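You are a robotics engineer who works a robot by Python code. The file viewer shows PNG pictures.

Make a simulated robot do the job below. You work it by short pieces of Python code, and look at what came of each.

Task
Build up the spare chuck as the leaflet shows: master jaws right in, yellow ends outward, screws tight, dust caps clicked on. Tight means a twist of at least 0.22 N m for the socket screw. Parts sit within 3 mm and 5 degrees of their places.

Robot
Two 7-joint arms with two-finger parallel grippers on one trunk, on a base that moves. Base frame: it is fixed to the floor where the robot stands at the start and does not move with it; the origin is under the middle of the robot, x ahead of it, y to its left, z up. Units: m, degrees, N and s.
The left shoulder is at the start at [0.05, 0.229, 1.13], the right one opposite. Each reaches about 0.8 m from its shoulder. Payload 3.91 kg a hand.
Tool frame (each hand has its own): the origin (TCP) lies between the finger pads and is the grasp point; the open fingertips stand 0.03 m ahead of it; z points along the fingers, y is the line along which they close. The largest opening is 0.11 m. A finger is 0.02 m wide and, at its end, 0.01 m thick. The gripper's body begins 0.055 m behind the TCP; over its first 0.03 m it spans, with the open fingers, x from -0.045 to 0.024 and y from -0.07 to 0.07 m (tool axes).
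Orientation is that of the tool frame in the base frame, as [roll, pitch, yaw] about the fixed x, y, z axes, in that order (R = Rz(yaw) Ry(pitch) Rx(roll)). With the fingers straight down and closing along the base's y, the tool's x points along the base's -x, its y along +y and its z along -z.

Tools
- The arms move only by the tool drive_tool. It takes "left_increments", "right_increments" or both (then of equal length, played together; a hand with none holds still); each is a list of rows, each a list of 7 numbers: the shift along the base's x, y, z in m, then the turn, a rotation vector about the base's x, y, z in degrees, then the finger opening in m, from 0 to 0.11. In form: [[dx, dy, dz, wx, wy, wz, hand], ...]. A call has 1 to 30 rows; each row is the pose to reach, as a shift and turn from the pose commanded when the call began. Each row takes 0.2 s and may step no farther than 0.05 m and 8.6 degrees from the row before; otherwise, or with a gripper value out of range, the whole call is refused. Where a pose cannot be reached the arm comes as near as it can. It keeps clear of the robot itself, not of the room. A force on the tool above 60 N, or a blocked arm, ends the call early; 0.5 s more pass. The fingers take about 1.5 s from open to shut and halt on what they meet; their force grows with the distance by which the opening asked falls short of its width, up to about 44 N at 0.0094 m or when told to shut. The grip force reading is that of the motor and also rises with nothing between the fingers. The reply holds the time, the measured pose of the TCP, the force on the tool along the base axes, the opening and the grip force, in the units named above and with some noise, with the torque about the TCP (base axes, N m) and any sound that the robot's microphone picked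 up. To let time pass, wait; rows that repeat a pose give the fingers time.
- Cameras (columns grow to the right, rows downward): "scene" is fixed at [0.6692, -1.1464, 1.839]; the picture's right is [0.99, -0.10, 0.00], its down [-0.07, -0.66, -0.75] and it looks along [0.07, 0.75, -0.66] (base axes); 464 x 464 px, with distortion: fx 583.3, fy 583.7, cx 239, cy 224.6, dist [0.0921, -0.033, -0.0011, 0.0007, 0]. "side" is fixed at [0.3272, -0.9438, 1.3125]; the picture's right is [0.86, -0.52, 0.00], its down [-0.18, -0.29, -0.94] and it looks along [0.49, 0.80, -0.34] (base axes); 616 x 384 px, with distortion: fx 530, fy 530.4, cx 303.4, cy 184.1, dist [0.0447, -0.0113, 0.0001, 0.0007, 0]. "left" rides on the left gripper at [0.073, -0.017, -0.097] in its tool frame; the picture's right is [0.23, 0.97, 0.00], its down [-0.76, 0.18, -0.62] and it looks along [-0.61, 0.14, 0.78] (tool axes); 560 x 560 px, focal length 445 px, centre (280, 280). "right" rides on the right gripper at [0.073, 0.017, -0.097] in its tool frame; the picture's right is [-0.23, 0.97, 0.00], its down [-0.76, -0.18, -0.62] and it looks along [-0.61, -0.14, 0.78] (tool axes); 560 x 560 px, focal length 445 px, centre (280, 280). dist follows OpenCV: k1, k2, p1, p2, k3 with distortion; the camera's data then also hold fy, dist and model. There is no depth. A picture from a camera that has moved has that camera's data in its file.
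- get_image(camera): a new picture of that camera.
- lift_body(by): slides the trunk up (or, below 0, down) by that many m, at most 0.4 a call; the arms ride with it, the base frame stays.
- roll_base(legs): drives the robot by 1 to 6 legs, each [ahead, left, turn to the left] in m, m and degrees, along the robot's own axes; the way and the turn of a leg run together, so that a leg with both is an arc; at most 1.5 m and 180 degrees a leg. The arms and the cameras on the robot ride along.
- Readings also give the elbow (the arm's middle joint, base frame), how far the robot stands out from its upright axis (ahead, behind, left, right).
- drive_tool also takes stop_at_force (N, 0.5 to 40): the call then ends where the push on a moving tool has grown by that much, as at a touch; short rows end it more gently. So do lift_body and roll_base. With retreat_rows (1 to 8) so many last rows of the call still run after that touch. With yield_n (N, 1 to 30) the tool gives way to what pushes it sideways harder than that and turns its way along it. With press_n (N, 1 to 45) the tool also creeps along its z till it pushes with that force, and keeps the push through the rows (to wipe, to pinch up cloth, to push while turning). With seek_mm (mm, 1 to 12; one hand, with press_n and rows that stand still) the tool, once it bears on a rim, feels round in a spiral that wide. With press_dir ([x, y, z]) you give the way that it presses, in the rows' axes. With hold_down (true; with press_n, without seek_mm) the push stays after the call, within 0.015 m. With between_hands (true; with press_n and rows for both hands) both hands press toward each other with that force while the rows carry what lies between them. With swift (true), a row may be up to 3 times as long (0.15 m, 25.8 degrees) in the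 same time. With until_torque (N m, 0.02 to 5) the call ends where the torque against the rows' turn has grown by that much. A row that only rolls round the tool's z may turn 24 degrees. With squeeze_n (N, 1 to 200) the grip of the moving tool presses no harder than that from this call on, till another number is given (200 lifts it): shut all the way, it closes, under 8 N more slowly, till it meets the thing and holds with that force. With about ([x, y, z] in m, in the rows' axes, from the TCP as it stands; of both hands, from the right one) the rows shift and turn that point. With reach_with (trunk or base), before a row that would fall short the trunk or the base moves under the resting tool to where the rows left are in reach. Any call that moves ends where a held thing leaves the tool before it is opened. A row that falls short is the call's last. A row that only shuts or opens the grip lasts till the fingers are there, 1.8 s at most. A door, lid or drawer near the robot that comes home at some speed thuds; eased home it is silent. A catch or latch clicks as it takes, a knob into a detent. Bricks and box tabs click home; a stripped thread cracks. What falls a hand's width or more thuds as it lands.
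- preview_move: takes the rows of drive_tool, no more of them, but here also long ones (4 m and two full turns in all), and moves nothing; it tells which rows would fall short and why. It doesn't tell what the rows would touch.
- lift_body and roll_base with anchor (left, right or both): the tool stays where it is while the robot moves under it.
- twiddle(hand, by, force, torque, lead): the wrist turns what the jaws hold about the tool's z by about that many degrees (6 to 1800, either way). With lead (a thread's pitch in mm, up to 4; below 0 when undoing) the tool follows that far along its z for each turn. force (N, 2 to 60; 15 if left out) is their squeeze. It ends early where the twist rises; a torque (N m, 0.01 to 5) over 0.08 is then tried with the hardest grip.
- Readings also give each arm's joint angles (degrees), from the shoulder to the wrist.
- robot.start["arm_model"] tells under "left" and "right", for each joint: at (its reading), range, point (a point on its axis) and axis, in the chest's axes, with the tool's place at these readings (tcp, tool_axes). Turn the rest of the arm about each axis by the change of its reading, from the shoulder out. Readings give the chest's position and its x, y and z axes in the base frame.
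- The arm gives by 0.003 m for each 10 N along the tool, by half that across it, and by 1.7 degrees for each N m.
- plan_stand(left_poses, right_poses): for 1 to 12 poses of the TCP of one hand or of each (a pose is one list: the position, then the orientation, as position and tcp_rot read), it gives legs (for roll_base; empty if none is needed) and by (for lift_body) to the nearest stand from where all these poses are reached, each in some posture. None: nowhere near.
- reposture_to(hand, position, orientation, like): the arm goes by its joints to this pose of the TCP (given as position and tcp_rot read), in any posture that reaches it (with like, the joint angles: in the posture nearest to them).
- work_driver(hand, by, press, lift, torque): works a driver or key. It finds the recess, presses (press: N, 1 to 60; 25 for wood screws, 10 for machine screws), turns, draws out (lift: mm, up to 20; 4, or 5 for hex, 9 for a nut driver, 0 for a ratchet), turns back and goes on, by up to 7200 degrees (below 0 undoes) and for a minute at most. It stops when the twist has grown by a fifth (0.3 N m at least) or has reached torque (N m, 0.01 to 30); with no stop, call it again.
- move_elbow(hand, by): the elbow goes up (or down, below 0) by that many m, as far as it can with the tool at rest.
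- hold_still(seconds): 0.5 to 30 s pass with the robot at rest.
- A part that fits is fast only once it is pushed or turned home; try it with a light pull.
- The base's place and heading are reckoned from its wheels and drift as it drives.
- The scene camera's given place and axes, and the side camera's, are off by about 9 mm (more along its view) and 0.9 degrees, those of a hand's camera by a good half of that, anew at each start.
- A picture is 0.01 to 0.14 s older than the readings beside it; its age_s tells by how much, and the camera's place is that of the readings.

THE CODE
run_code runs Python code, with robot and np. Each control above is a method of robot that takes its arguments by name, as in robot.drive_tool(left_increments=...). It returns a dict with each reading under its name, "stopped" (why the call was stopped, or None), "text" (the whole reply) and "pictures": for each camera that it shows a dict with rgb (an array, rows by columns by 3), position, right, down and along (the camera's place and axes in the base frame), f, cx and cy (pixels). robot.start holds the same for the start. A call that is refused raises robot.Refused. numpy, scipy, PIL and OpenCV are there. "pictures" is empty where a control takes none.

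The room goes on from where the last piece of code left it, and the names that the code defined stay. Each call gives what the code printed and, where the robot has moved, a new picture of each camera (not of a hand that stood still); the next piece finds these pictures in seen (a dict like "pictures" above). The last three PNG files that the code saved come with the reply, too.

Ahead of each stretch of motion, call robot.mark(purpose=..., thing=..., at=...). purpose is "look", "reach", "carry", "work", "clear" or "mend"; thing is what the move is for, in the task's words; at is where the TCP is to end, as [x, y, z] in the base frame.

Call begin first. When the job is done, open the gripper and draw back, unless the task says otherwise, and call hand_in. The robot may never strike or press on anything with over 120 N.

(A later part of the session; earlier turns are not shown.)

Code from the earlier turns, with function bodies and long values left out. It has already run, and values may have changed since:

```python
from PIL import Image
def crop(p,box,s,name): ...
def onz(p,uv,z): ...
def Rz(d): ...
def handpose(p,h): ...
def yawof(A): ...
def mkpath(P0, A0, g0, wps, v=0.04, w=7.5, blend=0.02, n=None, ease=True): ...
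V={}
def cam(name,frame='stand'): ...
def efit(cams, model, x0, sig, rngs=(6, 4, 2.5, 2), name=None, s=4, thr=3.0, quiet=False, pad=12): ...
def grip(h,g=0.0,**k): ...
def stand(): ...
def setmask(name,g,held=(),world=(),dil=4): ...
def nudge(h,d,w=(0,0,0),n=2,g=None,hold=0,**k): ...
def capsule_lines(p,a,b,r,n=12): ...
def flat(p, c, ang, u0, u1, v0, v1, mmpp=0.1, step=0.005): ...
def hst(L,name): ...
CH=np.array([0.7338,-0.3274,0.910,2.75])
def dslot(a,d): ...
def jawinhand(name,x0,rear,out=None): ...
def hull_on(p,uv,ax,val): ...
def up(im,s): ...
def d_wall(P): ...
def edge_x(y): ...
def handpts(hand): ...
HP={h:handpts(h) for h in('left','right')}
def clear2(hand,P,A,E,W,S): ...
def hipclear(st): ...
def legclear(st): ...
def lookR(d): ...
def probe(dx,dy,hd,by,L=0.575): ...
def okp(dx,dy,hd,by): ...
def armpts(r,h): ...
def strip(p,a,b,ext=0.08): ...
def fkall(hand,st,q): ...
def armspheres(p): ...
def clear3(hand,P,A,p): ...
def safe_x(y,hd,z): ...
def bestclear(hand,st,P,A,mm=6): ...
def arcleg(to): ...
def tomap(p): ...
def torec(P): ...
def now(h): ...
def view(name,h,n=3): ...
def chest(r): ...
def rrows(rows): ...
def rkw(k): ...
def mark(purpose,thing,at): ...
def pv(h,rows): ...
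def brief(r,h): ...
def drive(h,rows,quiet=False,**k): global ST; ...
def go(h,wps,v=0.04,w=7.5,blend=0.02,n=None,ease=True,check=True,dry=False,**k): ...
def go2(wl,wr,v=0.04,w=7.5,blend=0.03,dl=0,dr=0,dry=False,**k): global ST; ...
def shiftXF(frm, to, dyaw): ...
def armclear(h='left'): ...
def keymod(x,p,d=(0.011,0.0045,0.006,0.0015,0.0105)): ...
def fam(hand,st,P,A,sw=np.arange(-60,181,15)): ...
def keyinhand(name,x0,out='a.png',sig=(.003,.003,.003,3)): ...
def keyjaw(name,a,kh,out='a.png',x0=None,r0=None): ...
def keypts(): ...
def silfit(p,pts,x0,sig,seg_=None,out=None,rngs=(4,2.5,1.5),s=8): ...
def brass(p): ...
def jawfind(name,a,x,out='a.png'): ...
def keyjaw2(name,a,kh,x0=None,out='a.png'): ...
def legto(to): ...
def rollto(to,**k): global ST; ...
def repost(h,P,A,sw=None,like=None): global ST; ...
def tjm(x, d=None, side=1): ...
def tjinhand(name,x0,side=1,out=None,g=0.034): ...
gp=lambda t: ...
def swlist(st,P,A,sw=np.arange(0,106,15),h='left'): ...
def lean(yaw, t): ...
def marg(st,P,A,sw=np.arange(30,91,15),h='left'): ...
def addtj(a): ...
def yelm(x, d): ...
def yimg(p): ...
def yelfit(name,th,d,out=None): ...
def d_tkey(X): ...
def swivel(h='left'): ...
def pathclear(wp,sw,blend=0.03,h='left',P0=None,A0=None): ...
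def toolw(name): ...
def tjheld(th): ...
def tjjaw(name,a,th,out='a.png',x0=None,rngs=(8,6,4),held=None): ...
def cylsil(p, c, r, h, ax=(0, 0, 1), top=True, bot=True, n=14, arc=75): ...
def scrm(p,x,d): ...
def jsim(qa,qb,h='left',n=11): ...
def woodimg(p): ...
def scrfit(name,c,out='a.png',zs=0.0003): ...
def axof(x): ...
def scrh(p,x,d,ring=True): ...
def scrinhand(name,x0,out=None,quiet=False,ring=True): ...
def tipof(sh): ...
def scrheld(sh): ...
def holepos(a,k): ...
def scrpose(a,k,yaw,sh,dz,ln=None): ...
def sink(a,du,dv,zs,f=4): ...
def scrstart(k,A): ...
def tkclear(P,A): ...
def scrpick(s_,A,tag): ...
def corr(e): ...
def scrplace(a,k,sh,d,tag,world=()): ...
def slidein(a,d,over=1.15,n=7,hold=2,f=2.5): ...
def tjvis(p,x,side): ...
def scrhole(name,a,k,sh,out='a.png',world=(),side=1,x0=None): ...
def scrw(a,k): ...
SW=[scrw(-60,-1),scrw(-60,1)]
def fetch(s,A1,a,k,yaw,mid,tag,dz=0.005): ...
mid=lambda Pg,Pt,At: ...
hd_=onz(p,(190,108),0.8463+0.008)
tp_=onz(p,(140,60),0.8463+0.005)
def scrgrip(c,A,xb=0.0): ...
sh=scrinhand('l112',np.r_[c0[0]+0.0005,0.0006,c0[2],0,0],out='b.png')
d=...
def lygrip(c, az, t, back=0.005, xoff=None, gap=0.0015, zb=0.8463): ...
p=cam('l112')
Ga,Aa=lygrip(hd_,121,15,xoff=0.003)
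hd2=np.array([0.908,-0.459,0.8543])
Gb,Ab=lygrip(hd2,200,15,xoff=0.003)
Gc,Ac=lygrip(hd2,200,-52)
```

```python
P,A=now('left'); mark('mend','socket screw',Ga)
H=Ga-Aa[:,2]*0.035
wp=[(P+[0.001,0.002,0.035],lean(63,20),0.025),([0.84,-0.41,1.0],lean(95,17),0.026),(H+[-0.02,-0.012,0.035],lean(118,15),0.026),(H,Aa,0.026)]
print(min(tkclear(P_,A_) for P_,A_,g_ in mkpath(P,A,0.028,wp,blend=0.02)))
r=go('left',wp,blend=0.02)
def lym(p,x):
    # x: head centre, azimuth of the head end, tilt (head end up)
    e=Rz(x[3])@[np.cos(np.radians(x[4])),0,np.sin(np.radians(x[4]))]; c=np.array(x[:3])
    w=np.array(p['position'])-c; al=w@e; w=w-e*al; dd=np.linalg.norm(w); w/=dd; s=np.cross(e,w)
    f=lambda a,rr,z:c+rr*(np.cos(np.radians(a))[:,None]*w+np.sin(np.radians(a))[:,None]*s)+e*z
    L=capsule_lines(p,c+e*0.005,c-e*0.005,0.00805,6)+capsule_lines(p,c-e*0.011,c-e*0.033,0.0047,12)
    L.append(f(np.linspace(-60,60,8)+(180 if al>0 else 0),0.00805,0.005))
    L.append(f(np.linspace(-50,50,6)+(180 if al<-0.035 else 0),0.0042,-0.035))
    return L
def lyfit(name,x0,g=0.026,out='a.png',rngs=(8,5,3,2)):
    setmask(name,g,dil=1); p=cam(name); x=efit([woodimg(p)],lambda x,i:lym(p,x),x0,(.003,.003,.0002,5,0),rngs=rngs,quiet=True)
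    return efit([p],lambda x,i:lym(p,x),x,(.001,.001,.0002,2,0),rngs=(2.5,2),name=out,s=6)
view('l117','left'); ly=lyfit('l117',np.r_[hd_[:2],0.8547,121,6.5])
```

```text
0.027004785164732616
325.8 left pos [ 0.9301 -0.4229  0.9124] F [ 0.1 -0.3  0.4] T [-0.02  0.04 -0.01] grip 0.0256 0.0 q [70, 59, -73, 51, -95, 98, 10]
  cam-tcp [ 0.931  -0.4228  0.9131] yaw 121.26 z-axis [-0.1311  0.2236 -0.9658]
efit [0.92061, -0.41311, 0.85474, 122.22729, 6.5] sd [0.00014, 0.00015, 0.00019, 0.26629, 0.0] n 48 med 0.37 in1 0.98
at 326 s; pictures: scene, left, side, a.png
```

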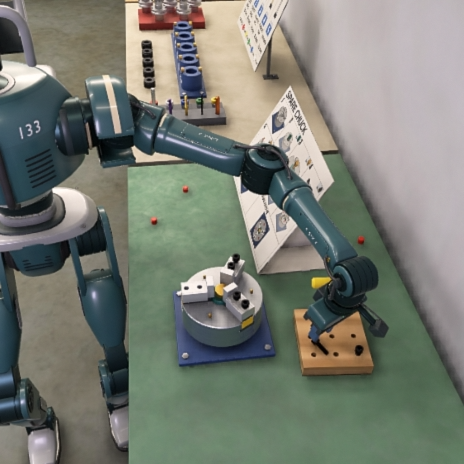

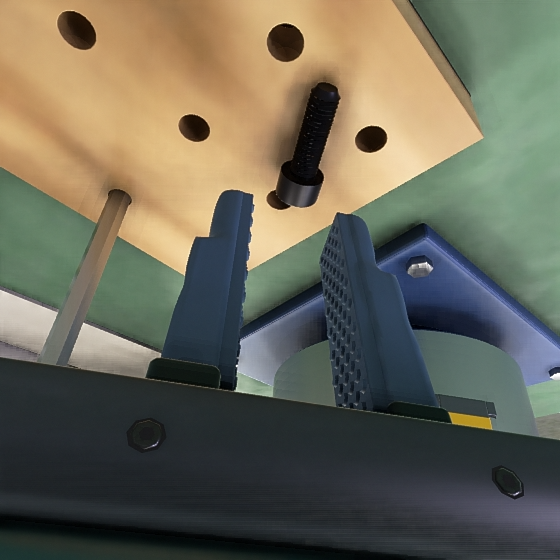

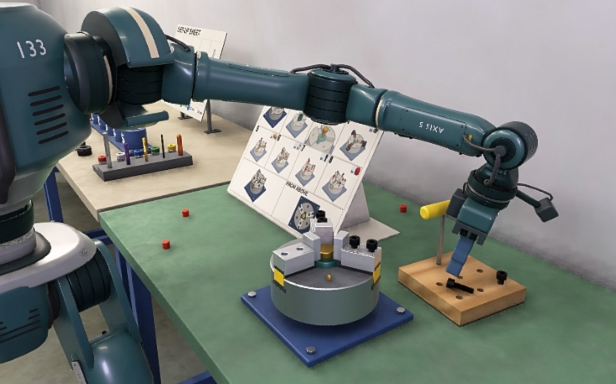

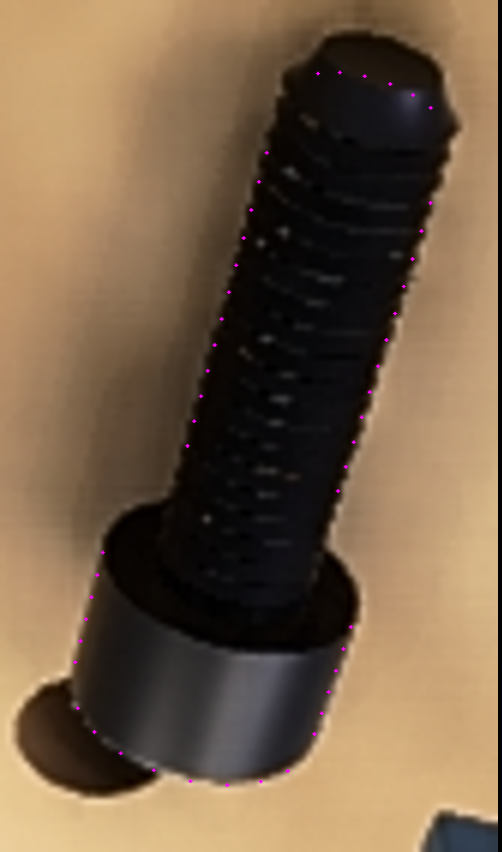

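```python
Ga,Aa=lygrip(ly[:3],ly[3],15,xoff=0.002,gap=0.0015)
r=go('left',[(Ga,Aa,0.026)],v=0.016,stop_at_force=3)
p=view('l118','left'); P,A=handpose(p,'left'); ly2=lyfit('l118',ly)
print('head centre in tool',(A.T@(ly2[:3]-P)*1000).round(2),'want',(Aa.T@(ly[:3]-Ga)*1000).round(2),'corner over block',(P+A@[0.0095,0,0.0296])[2]-0.8463)
```

```text
327.8 left pos [ 0.921  -0.4199  0.88  ] F [-0.2 -1.1 -0.8] T [ 0.04  0.04 -0.02] grip 0.0256 0.1 q [66, 60, -73, 53, -94, 93, 12]
  cam-tcp [ 0.9203 -0.4199  0.8807] yaw 122.18 z-axis [-0.136   0.2129 -0.9676]
efit [0.91964, -0.41427, 0.85489, 122.17084, 6.5] sd [0.00014, 0.00015, 0.00017, 0.21472, 0.0] n 47 med 0.31 in1 0.91
head centre in tool [ 1.6  -2.52 26.3 ] want [ 0.77  0.   24.76] corner over block 0.003402987064915708
at 328 s; pictures: scene, left, side, a.png
```

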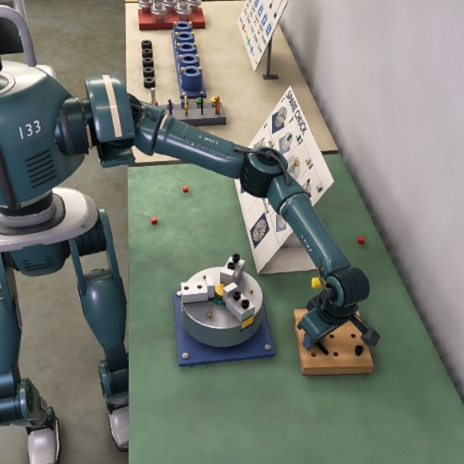

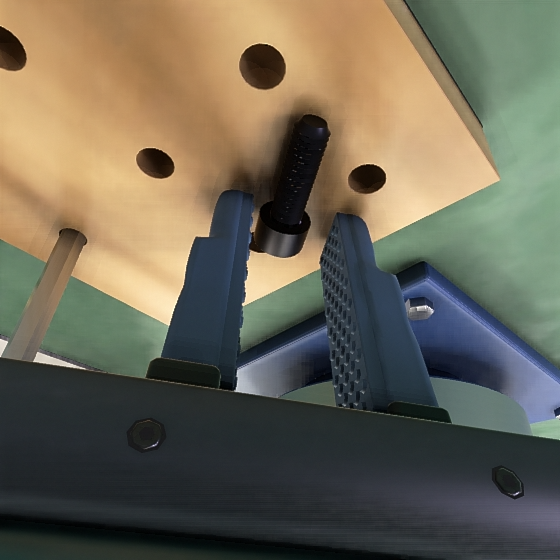

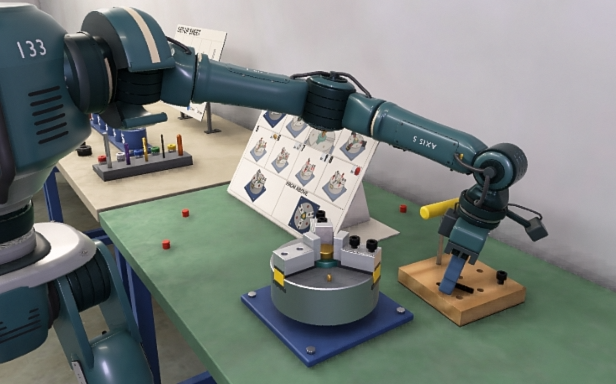

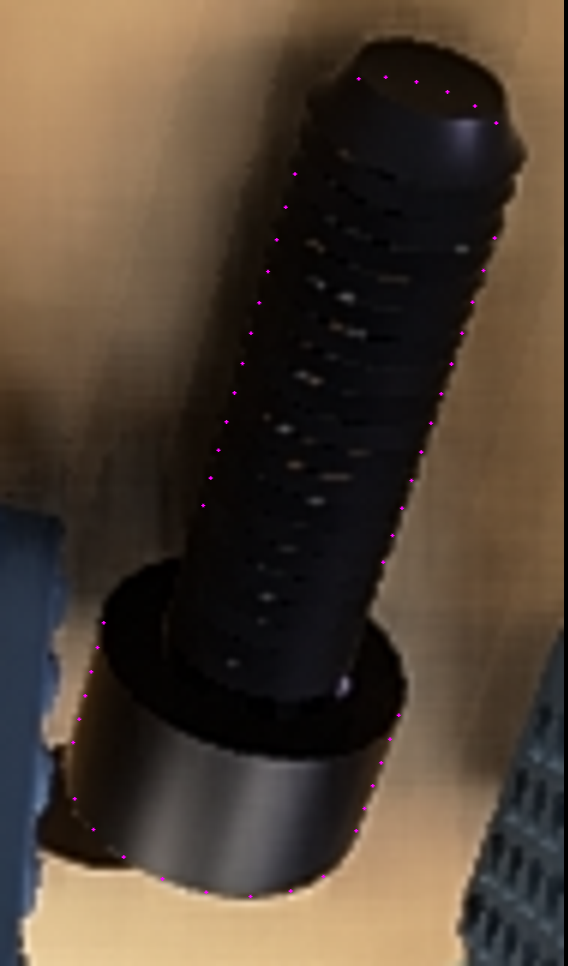

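```python
r=nudge('left',A[:,1]*-0.0021+[0,0,-0.0024],n=2,stop_at_force=3)
r=grip('left',0.0,squeeze_n=16)
p=view('l119','left'); Pg,Ag=handpose(p,'left'); ly3=lyfit('l119',np.r_[Pg[:2]+(Ag@[0.0016,0.0005,0.0245])[:2],ly2[2:]],g=0.016,out=None)
hc=Ag.T@(ly3[:3]-Pg); print('head centre in tool',(hc*1000).round(2),'corner',(Pg+Ag@[0.0095,0,0.0296])[2]-0.8463)
y0=yawof(Ag); pose=lambda c,az,dz:(np.r_[c[:2],ly3[2]+dz]-Rz(az-y0)@Ag@hc,Rz(az-y0)@Ag)
wp=[(*pose(ly3[:2]+[0,-0.003],y0,0.005),None),(*pose([0.914,-0.445],150,0.006),None),(*pose(hd2,198,0.004),None)]
print([round(float(tkclear(P_,A_)),3) for P_,A_,g_ in mkpath(Pg,Ag,0.0,wp,blend=0.006,v=0.012)])
```

```text
STOP: stopped in row 2 (left hand): the force on the tool changed by as much as was asked; the commanded pose now li
328.9 left pos [ 0.9201 -0.4188  0.88  ] F [-0.1 -0.5 -0.2] T [ 0.01  0.04 -0.04] grip 0.0256 0.1 q [65, 60, -73, 53, -94, 93, 12]
330.1 left pos [ 0.9203 -0.4187  0.88  ] F [0.1 0.1 0.5] T [-0.01  0.01 -0.05] grip 0.0153 12.6 q [65, 60, -73, 53, -94, 93, 12]
efit [0.91792, -0.41462, 0.85502, 121.18982, 6.5] sd [0.00022, 0.00019, 0.00018, 0.46667, 0.0] n 33 med 0.31 in1 0.91
head centre in tool [ 2.36  0.38 24.99] corner 0.0024566002499335493
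[0.018, 0.019, 0.02, 0.021, 0.024, 0.025, 0.025, 0.026, 0.028, 0.031, 0.03, 0.029, 0.026]
at 330 s; pictures: scene, left, side
```

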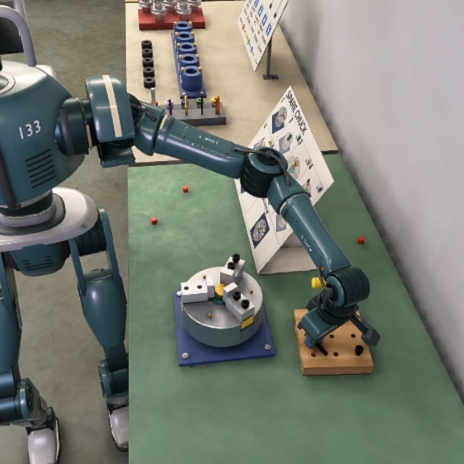

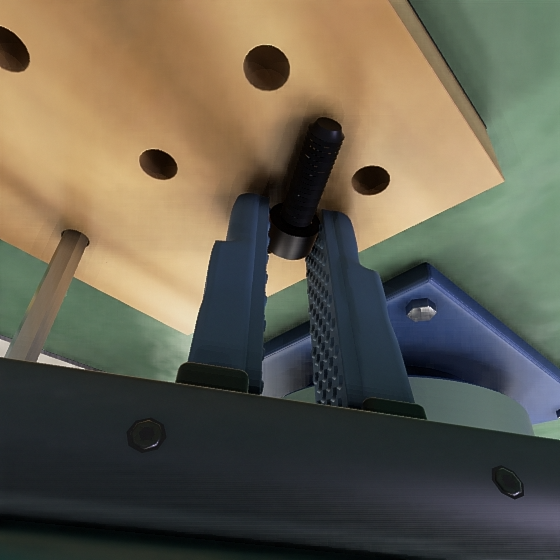

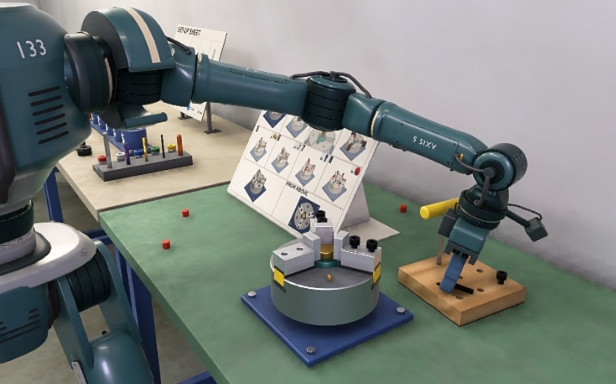

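```python
mark('mend','socket screw',wp[-1][0])
r=go('left',wp,blend=0.006,v=0.012,w=7)
p=view('l120','left'); P,A=handpose(p,'left'); c=P+A@hc; print(c)
ly4=lyfit('l120',np.r_[c,yawof(A)-1,6.5],g=0.016); print('head centre in tool',(A.T@(ly4[:3]-P)*1000).round(2))
cp=cam('l120'); print('corner over block',(P+A@[0.0095,0,0.0296])[2]-0.8463)
im=flat(cp,[0.92,-0.45,0.8463],0,-0.05,0.06,-0.04,0.04,mmpp=0.12,step=0.01); Image.fromarray(im).save('b.png')
```

```text
333.2 left pos [ 0.9108 -0.4582  0.884 ] F [ 0.2  0.2 -0.2] T [0.01 0.01 0.  ] grip 0.0153 13.1 q [61, 62, -66, 54, -85, 82, 84]
  cam-tcp [ 0.9111 -0.4597  0.8844] yaw -162.29 z-axis [-0.2427 -0.0771 -0.967 ]
[ 0.9074 -0.4613  0.8596]
efit [0.90739, -0.46123, 0.85974, -163.25223, 6.5] sd [0.00026, 0.00023, 0.00019, 0.48644, 0.0] n 30 med 0.43 in1 0.97
head centre in tool [ 2.38  0.34 24.87]
corner over block 0.007054985930171953
at 333 s; pictures: scene, left, side, a.png, b.png
```

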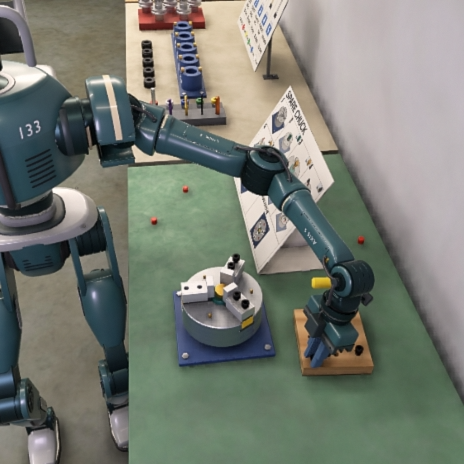

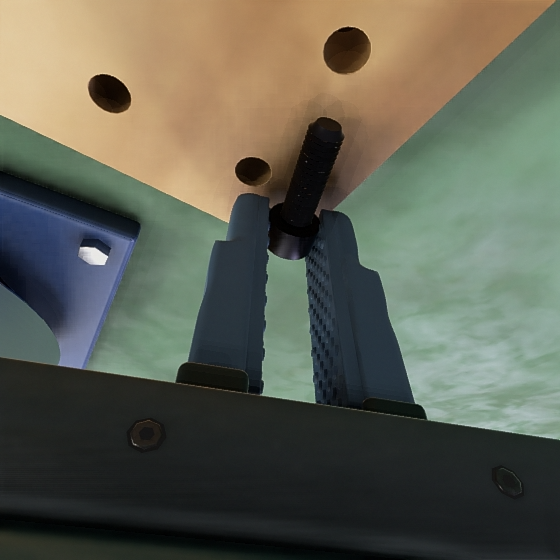

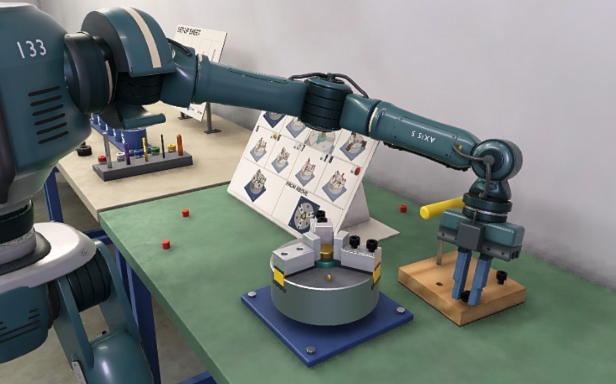

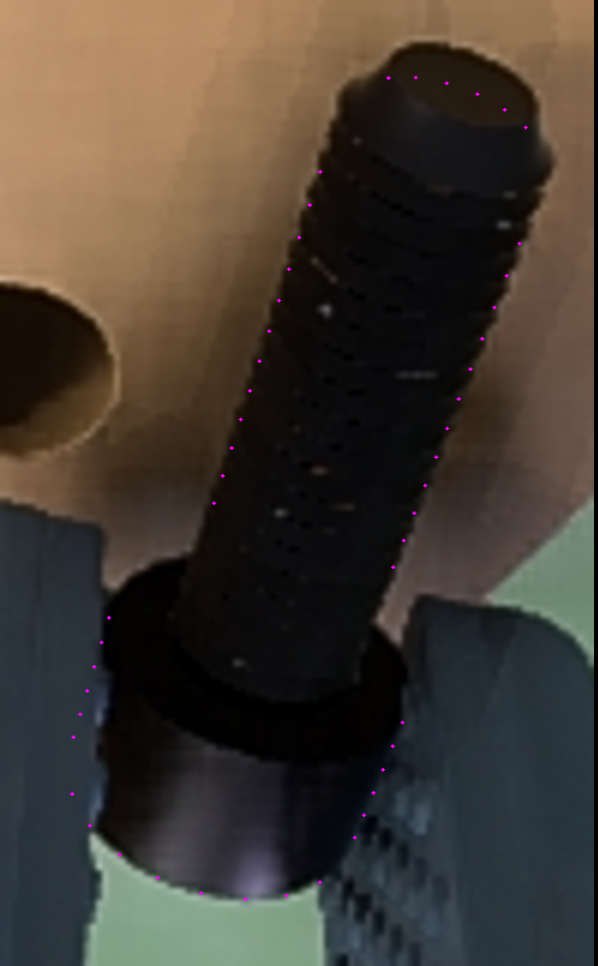

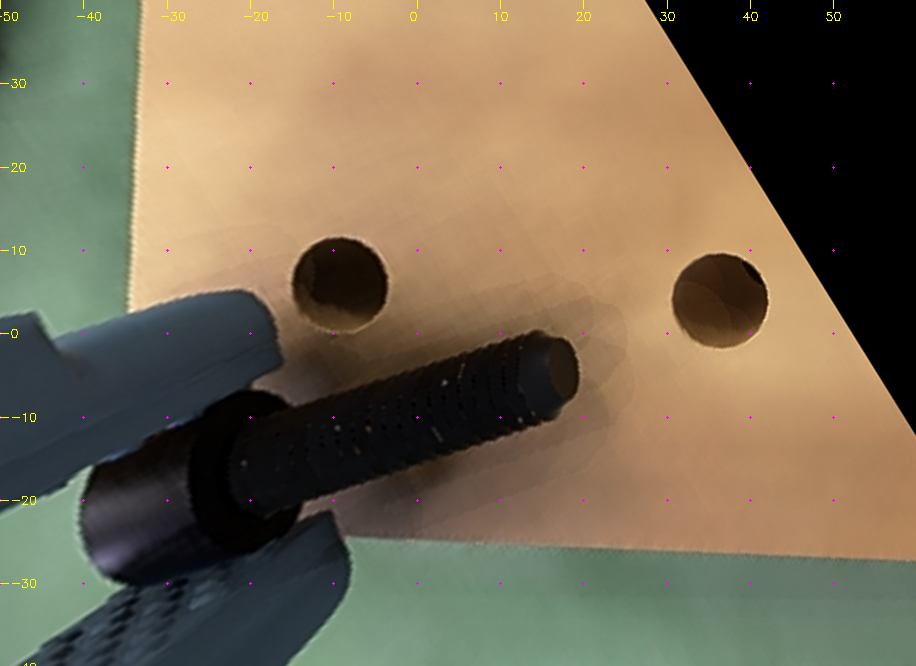

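```python
rows=[[0,0,-k,0,0,0,0.0] for k in(0.002,0.004,0.0055,0.0065)]
r=drive('left',rows,stop_at_force=2.5)
r=grip('left',0.023)
p=view('l121','left'); P,A=handpose(p,'left'); ly5=lyfit('l121',np.r_[ly4[:2],0.8549,ly4[3:]],g=0.023,out=None); print('head centre in tool',(A.T@(ly5[:3]-P)*1000).round(2))
az=ly5[3]%360
wp=[(*lygrip(ly5[:3],az,t,xoff=xo,gap=g_),0.024) for t,xo,g_ in((5,0.001,0.006),(-15,0.0,0.0065),(-35,0.0,0.0065))]
Gc,Ac=lygrip(ly5[:3],az,-52,back=0.0045,gap=0.0055); wp.append((Gc,Ac,0.024))
for P_,A_,g_ in mkpath(P,A,0.023,wp,blend=0.004,v=0.012,w=6): print(round(float(min((P_+A_@[s_*0.0095,0,0.0296])[2] for s_ in(-1,1))-0.8463),4),end=' ')
r=go('left',wp,blend=0.004,v=0.012,w=6)
p=view('l122','left'); P,A=handpose(p,'left'); ly6=lyfit('l122',ly5,g=0.024); print('head centre in tool',(A.T@(ly6[:3]-P)*1000).round(2),'corner',(P+A@[-0.0095,0,0.0296])[2]-0.8463)
```

```text
STOP: stopped in row 4 (left hand): the force on the tool changed by as much as was asked; the commanded pose now li
334.6 left pos [ 0.9109 -0.4579  0.8789] F [ 0.6 -0.   0.5] T [0.02 0.01 0.02] grip 0.0153 12.7 q [61, 61, -66, 54, -85, 82, 84]
335.1 left pos [ 0.9108 -0.4579  0.8788] F [-0.5 -0.8  0.5] T [-0.   -0.01 -0.01] grip 0.0232 0.0 q [61, 61, -66, 54, -85, 82, 84]
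efit [0.90855, -0.46045, 0.85496, -162.87191, 6.5] sd [0.00023, 0.00013, 0.00018, 0.20252, 0.0] n 48 med 0.25 in1 0.88
head centre in tool [ 2.01  0.56 25.31]
pad x of head -9.0
0.003 0.0044 0.0062 0.0068 0.0065 0.0064 0.0062 0.006 0.0061 0.0064 0.0059 0.0056 0.0055 0.0055 338.5 left pos [ 0.8928 -0.4651  0.8772] F [ 0.1 -0.  -0.1] T [-0.01  0.01 -0.02] grip 0.0232 0.0 q [66, 50, -89, 74, -144, 100, 126]
  cam-tcp [ 0.8946 -0.4647  0.8781] yaw -162.98 z-axis [ 0.7538  0.2286 -0.6161]
efit [0.9102, -0.45916, 0.85499, -163.62171, 6.5] sd [0.00012, 9e-05, 0.00019, 0.27903, 0.0] n 46 med 0.33 in1 0.96
head centre in tool [-8.01 -0.74 27.26] corner 0.006078271454222461
at 339 s; pictures: scene, left, side, a.png
```

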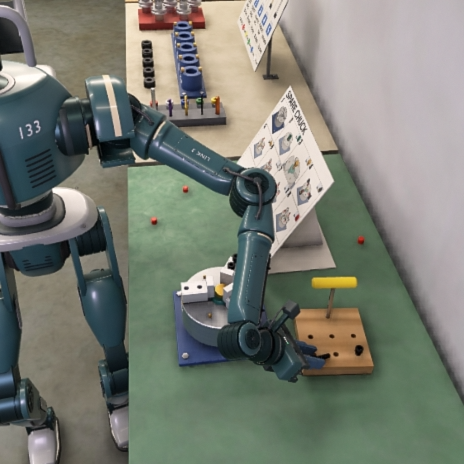

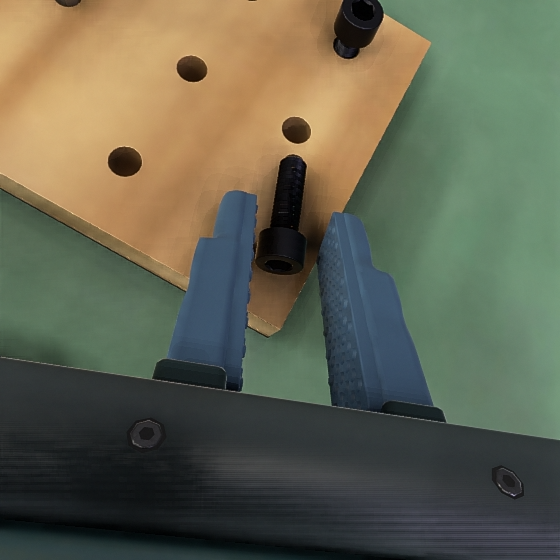

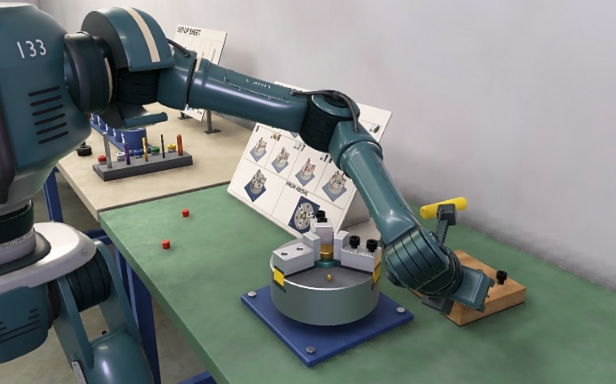

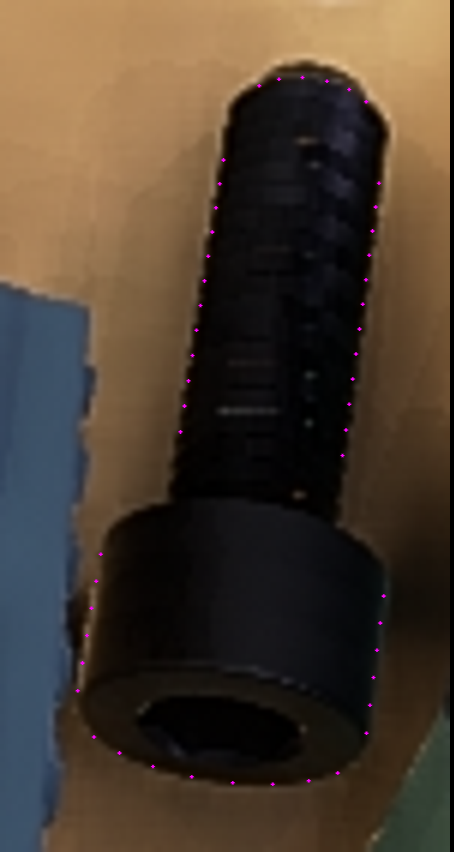

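```python
rows=[list(A[:,1]*-0.0008*min(1,k/0.003)+[0,0,-k])+[0,0,0,0.024] for k in(0.0015,0.003,0.0042,0.0052,0.006)]
r=drive('left',rows,stop_at_force=2.5)
r=grip('left',0.0,squeeze_n=22)
p=view('l123','left'); Pg,Ag=handpose(p,'left'); ly7=lyfit('l123',np.r_[ly6[:3]+Ag[:,1]*0.0004,ly6[3:]],g=0.016,out=None); hc=Ag.T@(ly7[:3]-Pg); print('head centre in tool',(hc*1000).round(2),'corner',(Pg+Ag@[-0.0095,0,0.0296])[2]-0.8463)
e=Rz(ly7[3])@[np.cos(np.radians(6.5)),0,np.sin(np.radians(6.5))]; et=Ag.T@e; LN=float(np.degrees(np.arctan2(-et[0],-et[2]))); AL=lean(0,LN); print('LN',LN)
sh=np.r_[AL@(hc+et*0.005),0,0]
mark('carry','socket screw',holepos(180,1)+[0.01,-0.01,0.03])
r=go('left',[(Pg+[0,0,0.03],Ag,None)],v=0.02)
view('l124','left'); sh=scrinhand('l124',sh,out='b.png')
hst([np.array(crop(V[n],(220,130,360,300),4,'a.png')) for n in('l123','l124')],'a.png')
```

```text
STOP: stopped in row 5 (left hand): the force on the tool changed by as much as was asked; the commanded pose now li
340.0 left pos [ 0.8937 -0.4629  0.875 ] F [ 0.7 -0.2  0.2] T [0.   0.01 0.02] grip 0.0232 0.1 q [66, 50, -89, 74, -144, 100, 126]
340.8 left pos [ 0.8938 -0.4628  0.875 ] F [0.  0.  0.5] T [ 0.03 -0.01 -0.01] grip 0.0154 20.7 q [66, 50, -89, 74, -144, 100, 126]
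efit [0.90862, -0.45928, 0.85504, -162.56278, 6.5] sd [0.00016, 0.00023, 0.00019, 0.62219, 0.0] n 34 med 0.42 in1 0.97
head centre in tool [-5.72  0.25 24.77] corner 0.0027842077617177274
LN 31.527348394083358
341.9 left pos [ 0.8952 -0.4634  0.9043] F [ 0.7 -0.4 -1.5] T [-0.02 -0.02 -0.01] grip 0.0153 19.9 q [68, 52, -88, 78, -143, 103, 124]
  cam-tcp [ 0.8953 -0.465   0.9039] yaw -163.06 z-axis [ 0.7534  0.2292 -0.6164]
efit [0.01807, 0.00027, -0.01317, -0.24438, -0.68942] sd [0.00032, 0.00018, 0.00014, 0.3515, 0.38716] n 47 med 0.30 in1 0.89
at 342 s; pictures: scene, left, side, b.png, a.png
```

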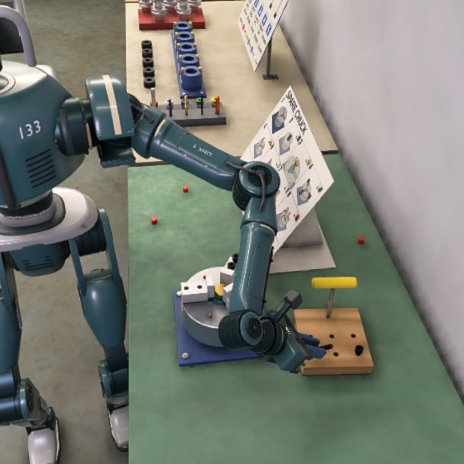

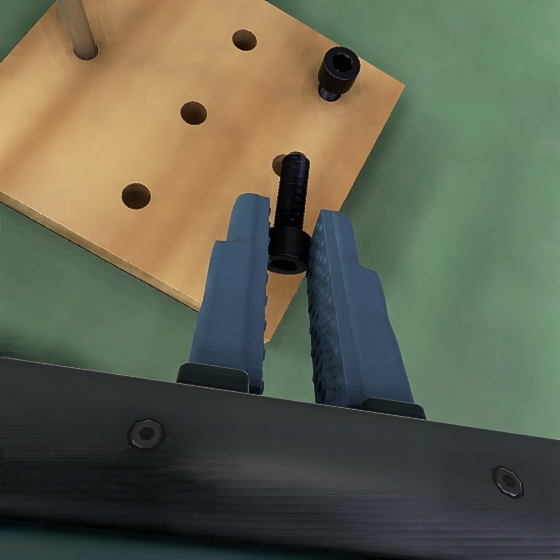

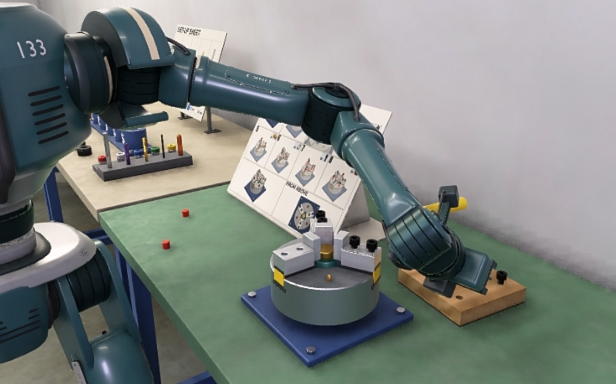

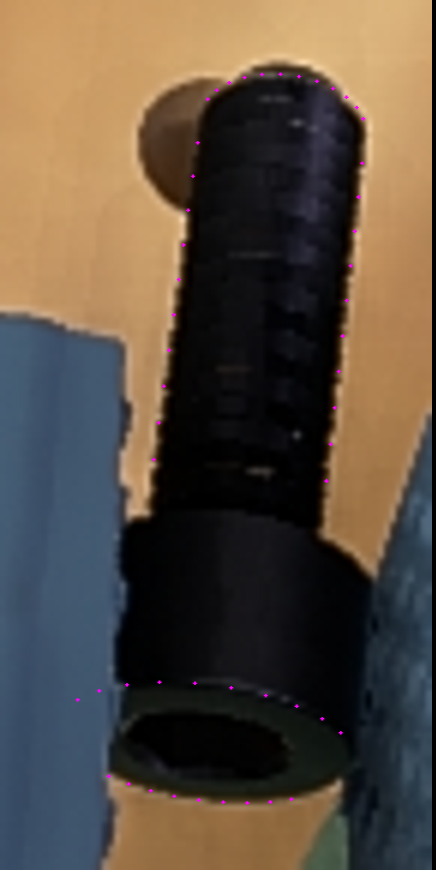

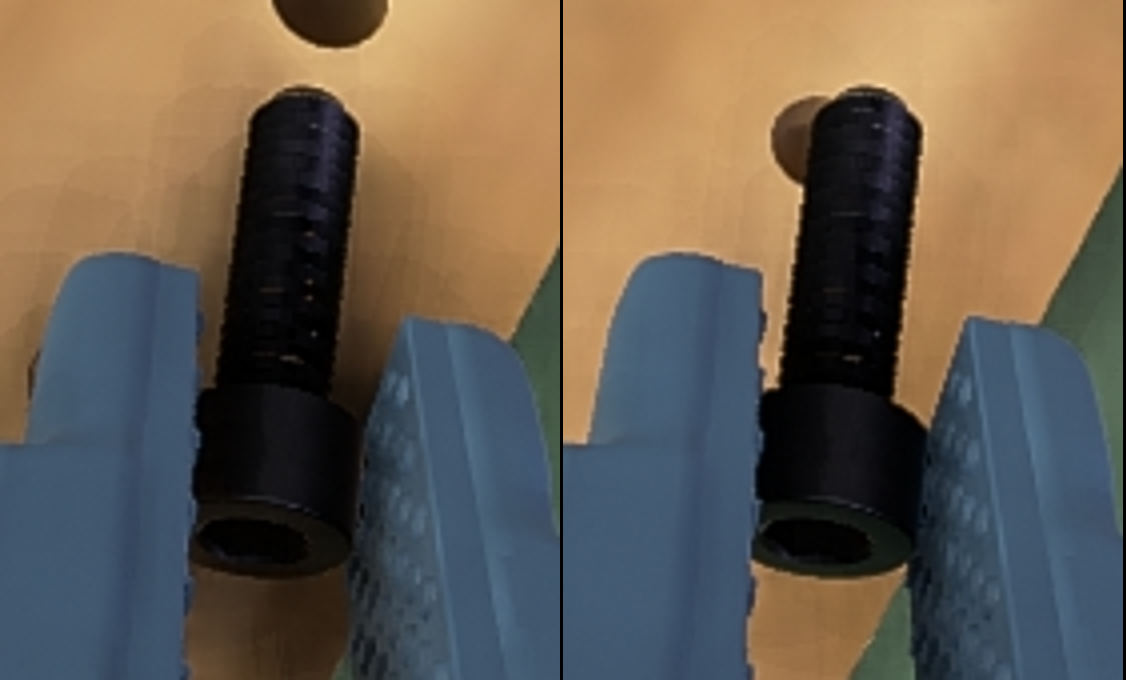

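```python
def d_chuck(X):
    r=np.hypot(X[:,0]-CH[0],X[:,1]-CH[1]); return np.hypot(np.maximum(r-0.087,0),np.maximum(X[:,2]-0.96,0))
Pt,At=scrpose(180,1,145,sh,0.006); P,A=now('left'); print(Pt)
wp=[(P+[-0.015,-0.005,0.06],lean(195,-45),None),([0.80,-0.47,1.02],lean(175,-5),None),(Pt+[0.02,-0.04,0.022],lean(148,LN-2),None),(Pt,At,None)]
far=HP['left'][0][:,2]<-0.04
for P_,A_,g_ in mkpath(P,A,0.0,wp,blend=0.02):
    Xh=P_+HP['left'][0]@A_.T; print(P_.round(3),(P_+A_@AL.T@tipof(sh)).round(3),round(float((d_chuck(Xh)-HP['left'][1])[far].min()),3),round(float(tkclear(P_,A_)),3))
r=go('left',wp,blend=0.02)
view('l125','left'); sh=scrinhand('l125',sh,out='b.png'); d,x=scrhole('l125',180,1,sh,world=SW)
```

```text
[ 0.6763 -0.3415  1.0011]
[ 0.893 -0.466  0.913] [ 0.941 -0.451  0.888] 0.034 0.083
[ 0.886 -0.468  0.941] [ 0.933 -0.455  0.913] 0.031 0.075
[ 0.875 -0.47   0.967] [ 0.92  -0.459  0.935] 0.042 0.077
[ 0.862 -0.47   0.977] [ 0.903 -0.462  0.939] 0.052 0.083
[ 0.849 -0.47   0.986] [ 0.886 -0.464  0.944] 0.065 0.091
[ 0.836 -0.47   0.995] [ 0.868 -0.466  0.949] 0.079 0.1
[ 0.823 -0.47   1.004] [ 0.85  -0.469  0.955] 0.091 0.111
[ 0.809 -0.47   1.013] [ 0.831 -0.47   0.961] 0.104 0.123
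[ 0.795 -0.466  1.02 ] [ 0.81  -0.467  0.966] 0.11 0.133
[ 0.778 -0.451  1.021] [ 0.788 -0.452  0.965] 0.108 0.14
[ 0.761 -0.436  1.021] [ 0.765 -0.436  0.965] 0.106 0.149
[ 0.743 -0.422  1.022] [ 0.743 -0.419  0.965] 0.103 0.157
[ 0.726 -0.407  1.022] [ 0.72  -0.402  0.966] 0.101 0.157
[ 0.709 -0.392  1.023] [ 0.698 -0.385  0.968] 0.099 0.153
[ 0.692 -0.372  1.018] [ 0.678 -0.363  0.964] 0.091 0.147
[ 0.68  -0.349  1.005] [ 0.665 -0.339  0.952] 0.076 0.138
[ 0.676 -0.341  1.001] [ 0.661 -0.331  0.948] 0.071 0.135
345.9 left pos [ 0.6744 -0.3409  1.0017] F [-0.2  0.1 -1.3] T [-0.01  0.   -0.04] grip 0.0153 20.1 q [65, 76, -66, 111, -64, 98, 80]
  cam-tcp [ 0.6755 -0.3401  1.0016] yaw 145.36 z-axis [-0.4327  0.2981 -0.8508]
efit [0.01818, 0.00024, -0.01318, -0.15546, -1.14399] sd [0.0003, 0.00017, 0.00014, 0.33498, 0.31087] n 46 med 0.21 in1 0.98
jaw r,v,z [60.08 -0.19 31.37] | tip - hole (u,v,z) [1.34 0.42 5.65] lean [-1.   0.9]
at 346 s; pictures: scene, left, side, b.png, a.png
```

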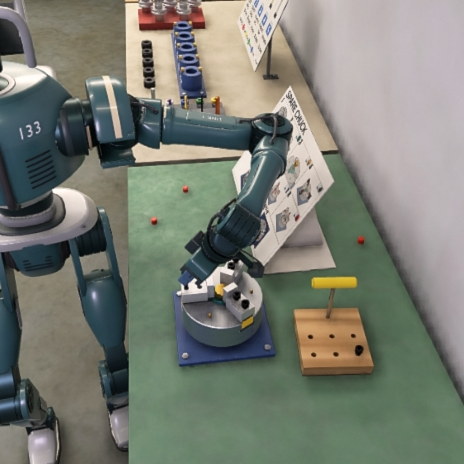

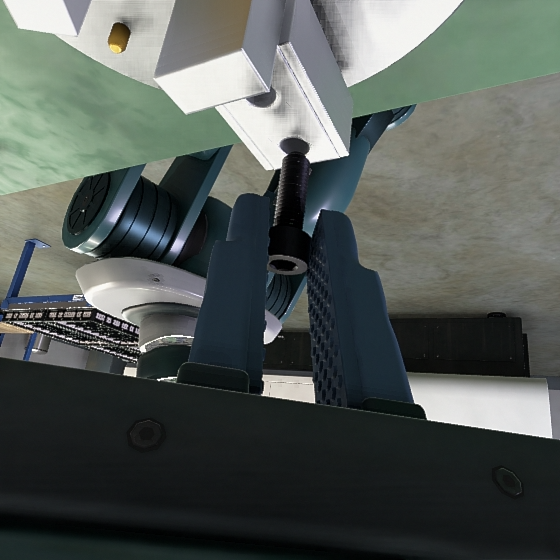

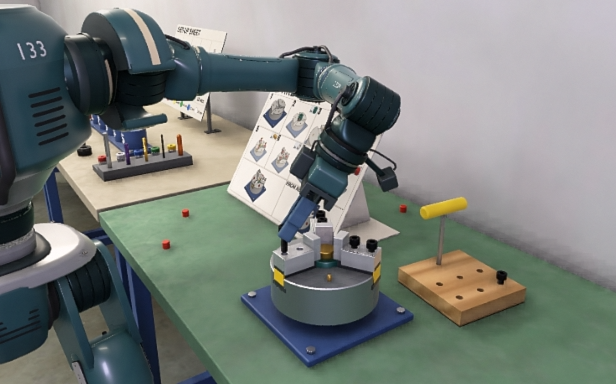

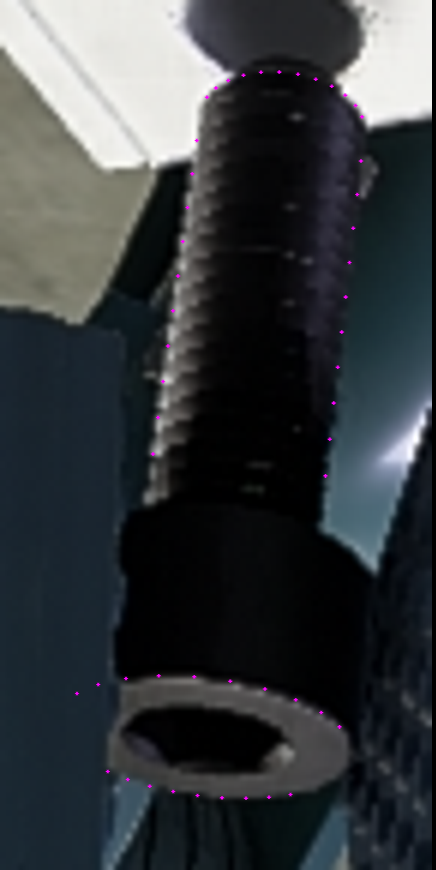

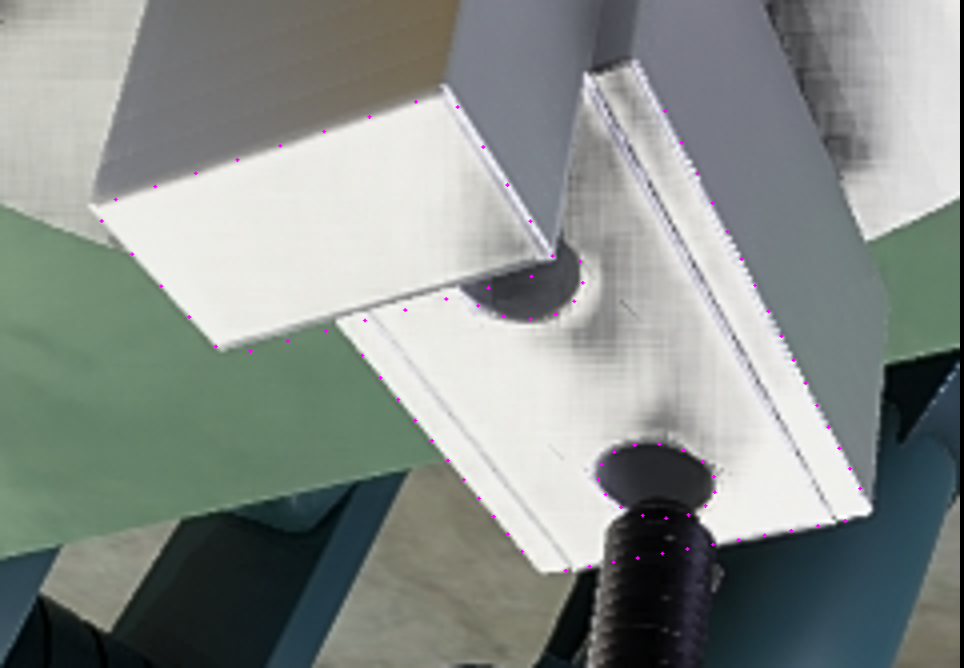

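```python
r=nudge('left',dslot(180,[corr(d[0]),corr(d[1]),-(d[2]-2.6)]),n=2)
view('l126','left'); d,x=scrhole('l126',180,1,sh,world=SW,out='b.png')
r=slidein(180,d,over=1.0,n=6,hold=2)
view('l127','left'); sh2=scrinhand('l127',sh); d,x=scrhole('l127',180,1,sh,world=SW)
```

```text
346.5 left pos [ 0.6768 -0.3401  0.9979] F [-0.5 -1.2  0.3] T [-0.   -0.01  0.02] grip 0.0153 20.0 q [65, 76, -66, 111, -65, 98, 80]
jaw r,v,z [60.3  -0.27 31.22] | tip - hole (u,v,z) [0.24 0.33 2.06] lean [-1.   0.9]
348.4 left pos [ 0.6747 -0.3413  0.9917] F [ 0.1 -0.  -0.6] T [0.   0.02 0.01] grip 0.0153 20.6 q [64, 76, -66, 111, -65, 97, 79]
efit [0.01853, 0.00035, -0.01316, -0.18472, -2.71202] sd [0.00032, 0.00017, 0.00015, 0.33723, 0.37211] n 42 med 0.44 in1 0.74
jaw r,v,z [60.32 -0.21 31.25] | tip - hole (u,v,z) [ 0.34  0.39 -3.87] lean [-1.   0.9]
at 348 s; pictures: scene, left, side, b.png, a.png
```

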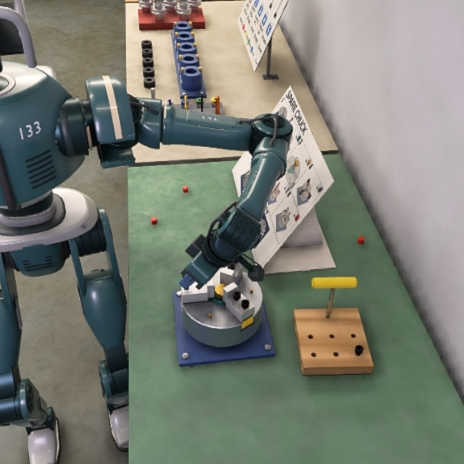

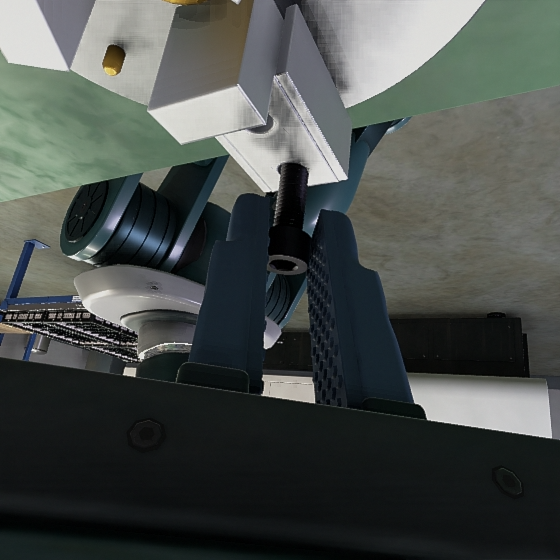

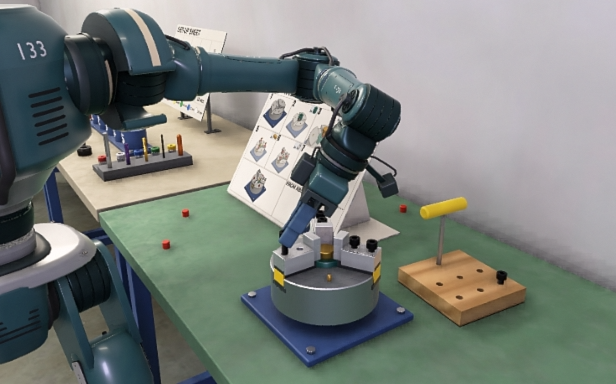

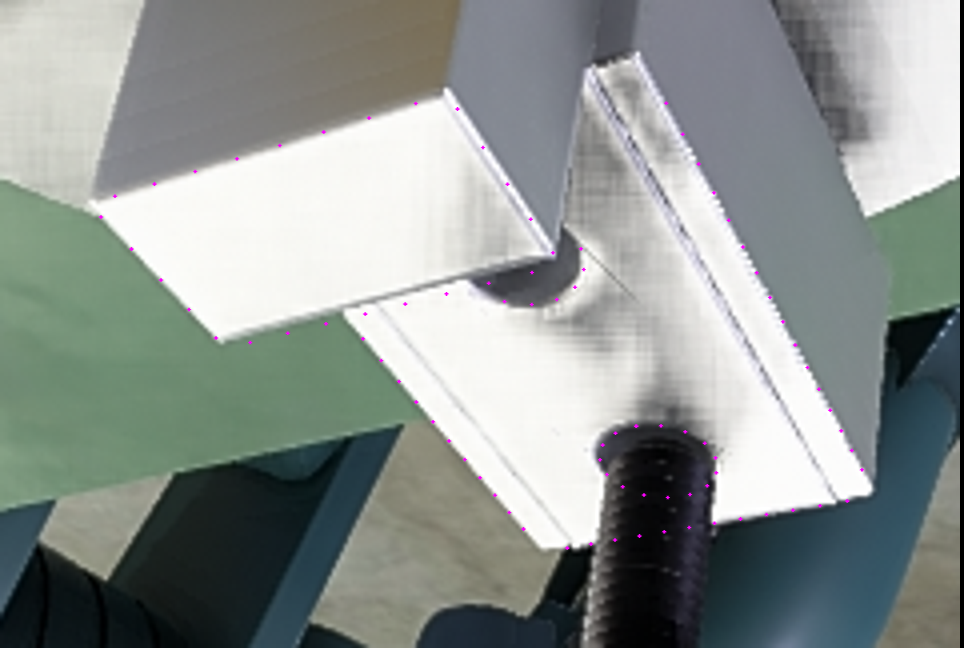

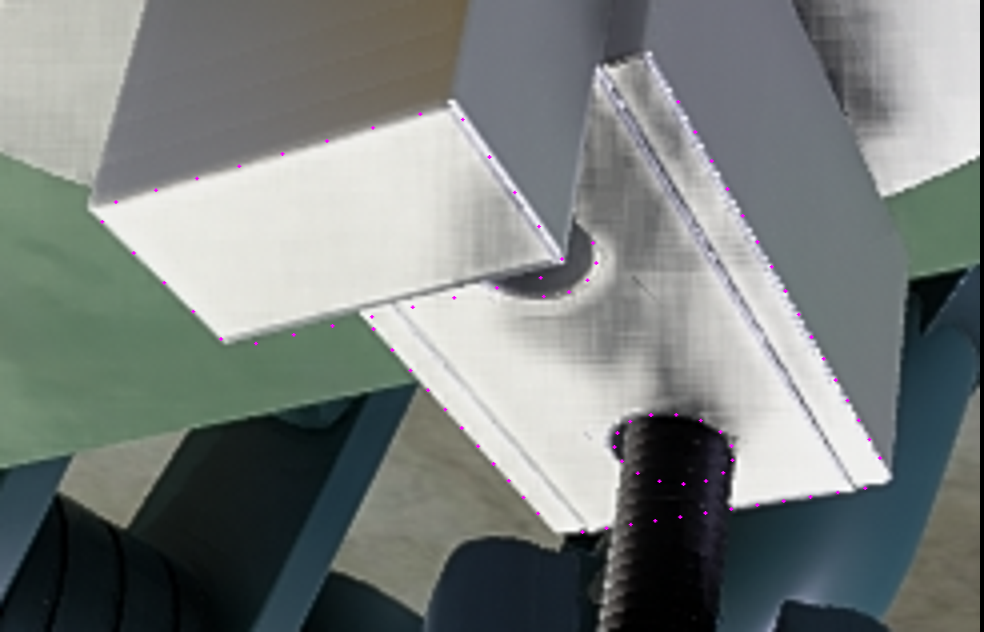

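```python
r=sink(180,0,0,[2,5,9,13,15.5,17.5,19,20.5,22],f=4.5)
view('l128','left'); d,x=scrhole('l128',180,1,sh,world=SW)
```

```text
STOP: stopped in row 8 (left hand): the force on the tool changed by as much as was asked; the commanded pose now li
350.4 left pos [ 0.6764 -0.3389  0.9758] F [ 0.5  0.7 -0.5] T [ 0.02 -0.01 -0.03] grip 0.0153 20.4 q [62, 76, -67, 110, -67, 95, 78]
jaw r,v,z [59.76  0.36 31.65] | tip - hole (u,v,z) [  0.12  -0.84 -21.41] lean [-1.  1.]
at 350 s; pictures: scene, left, side, a.png
```

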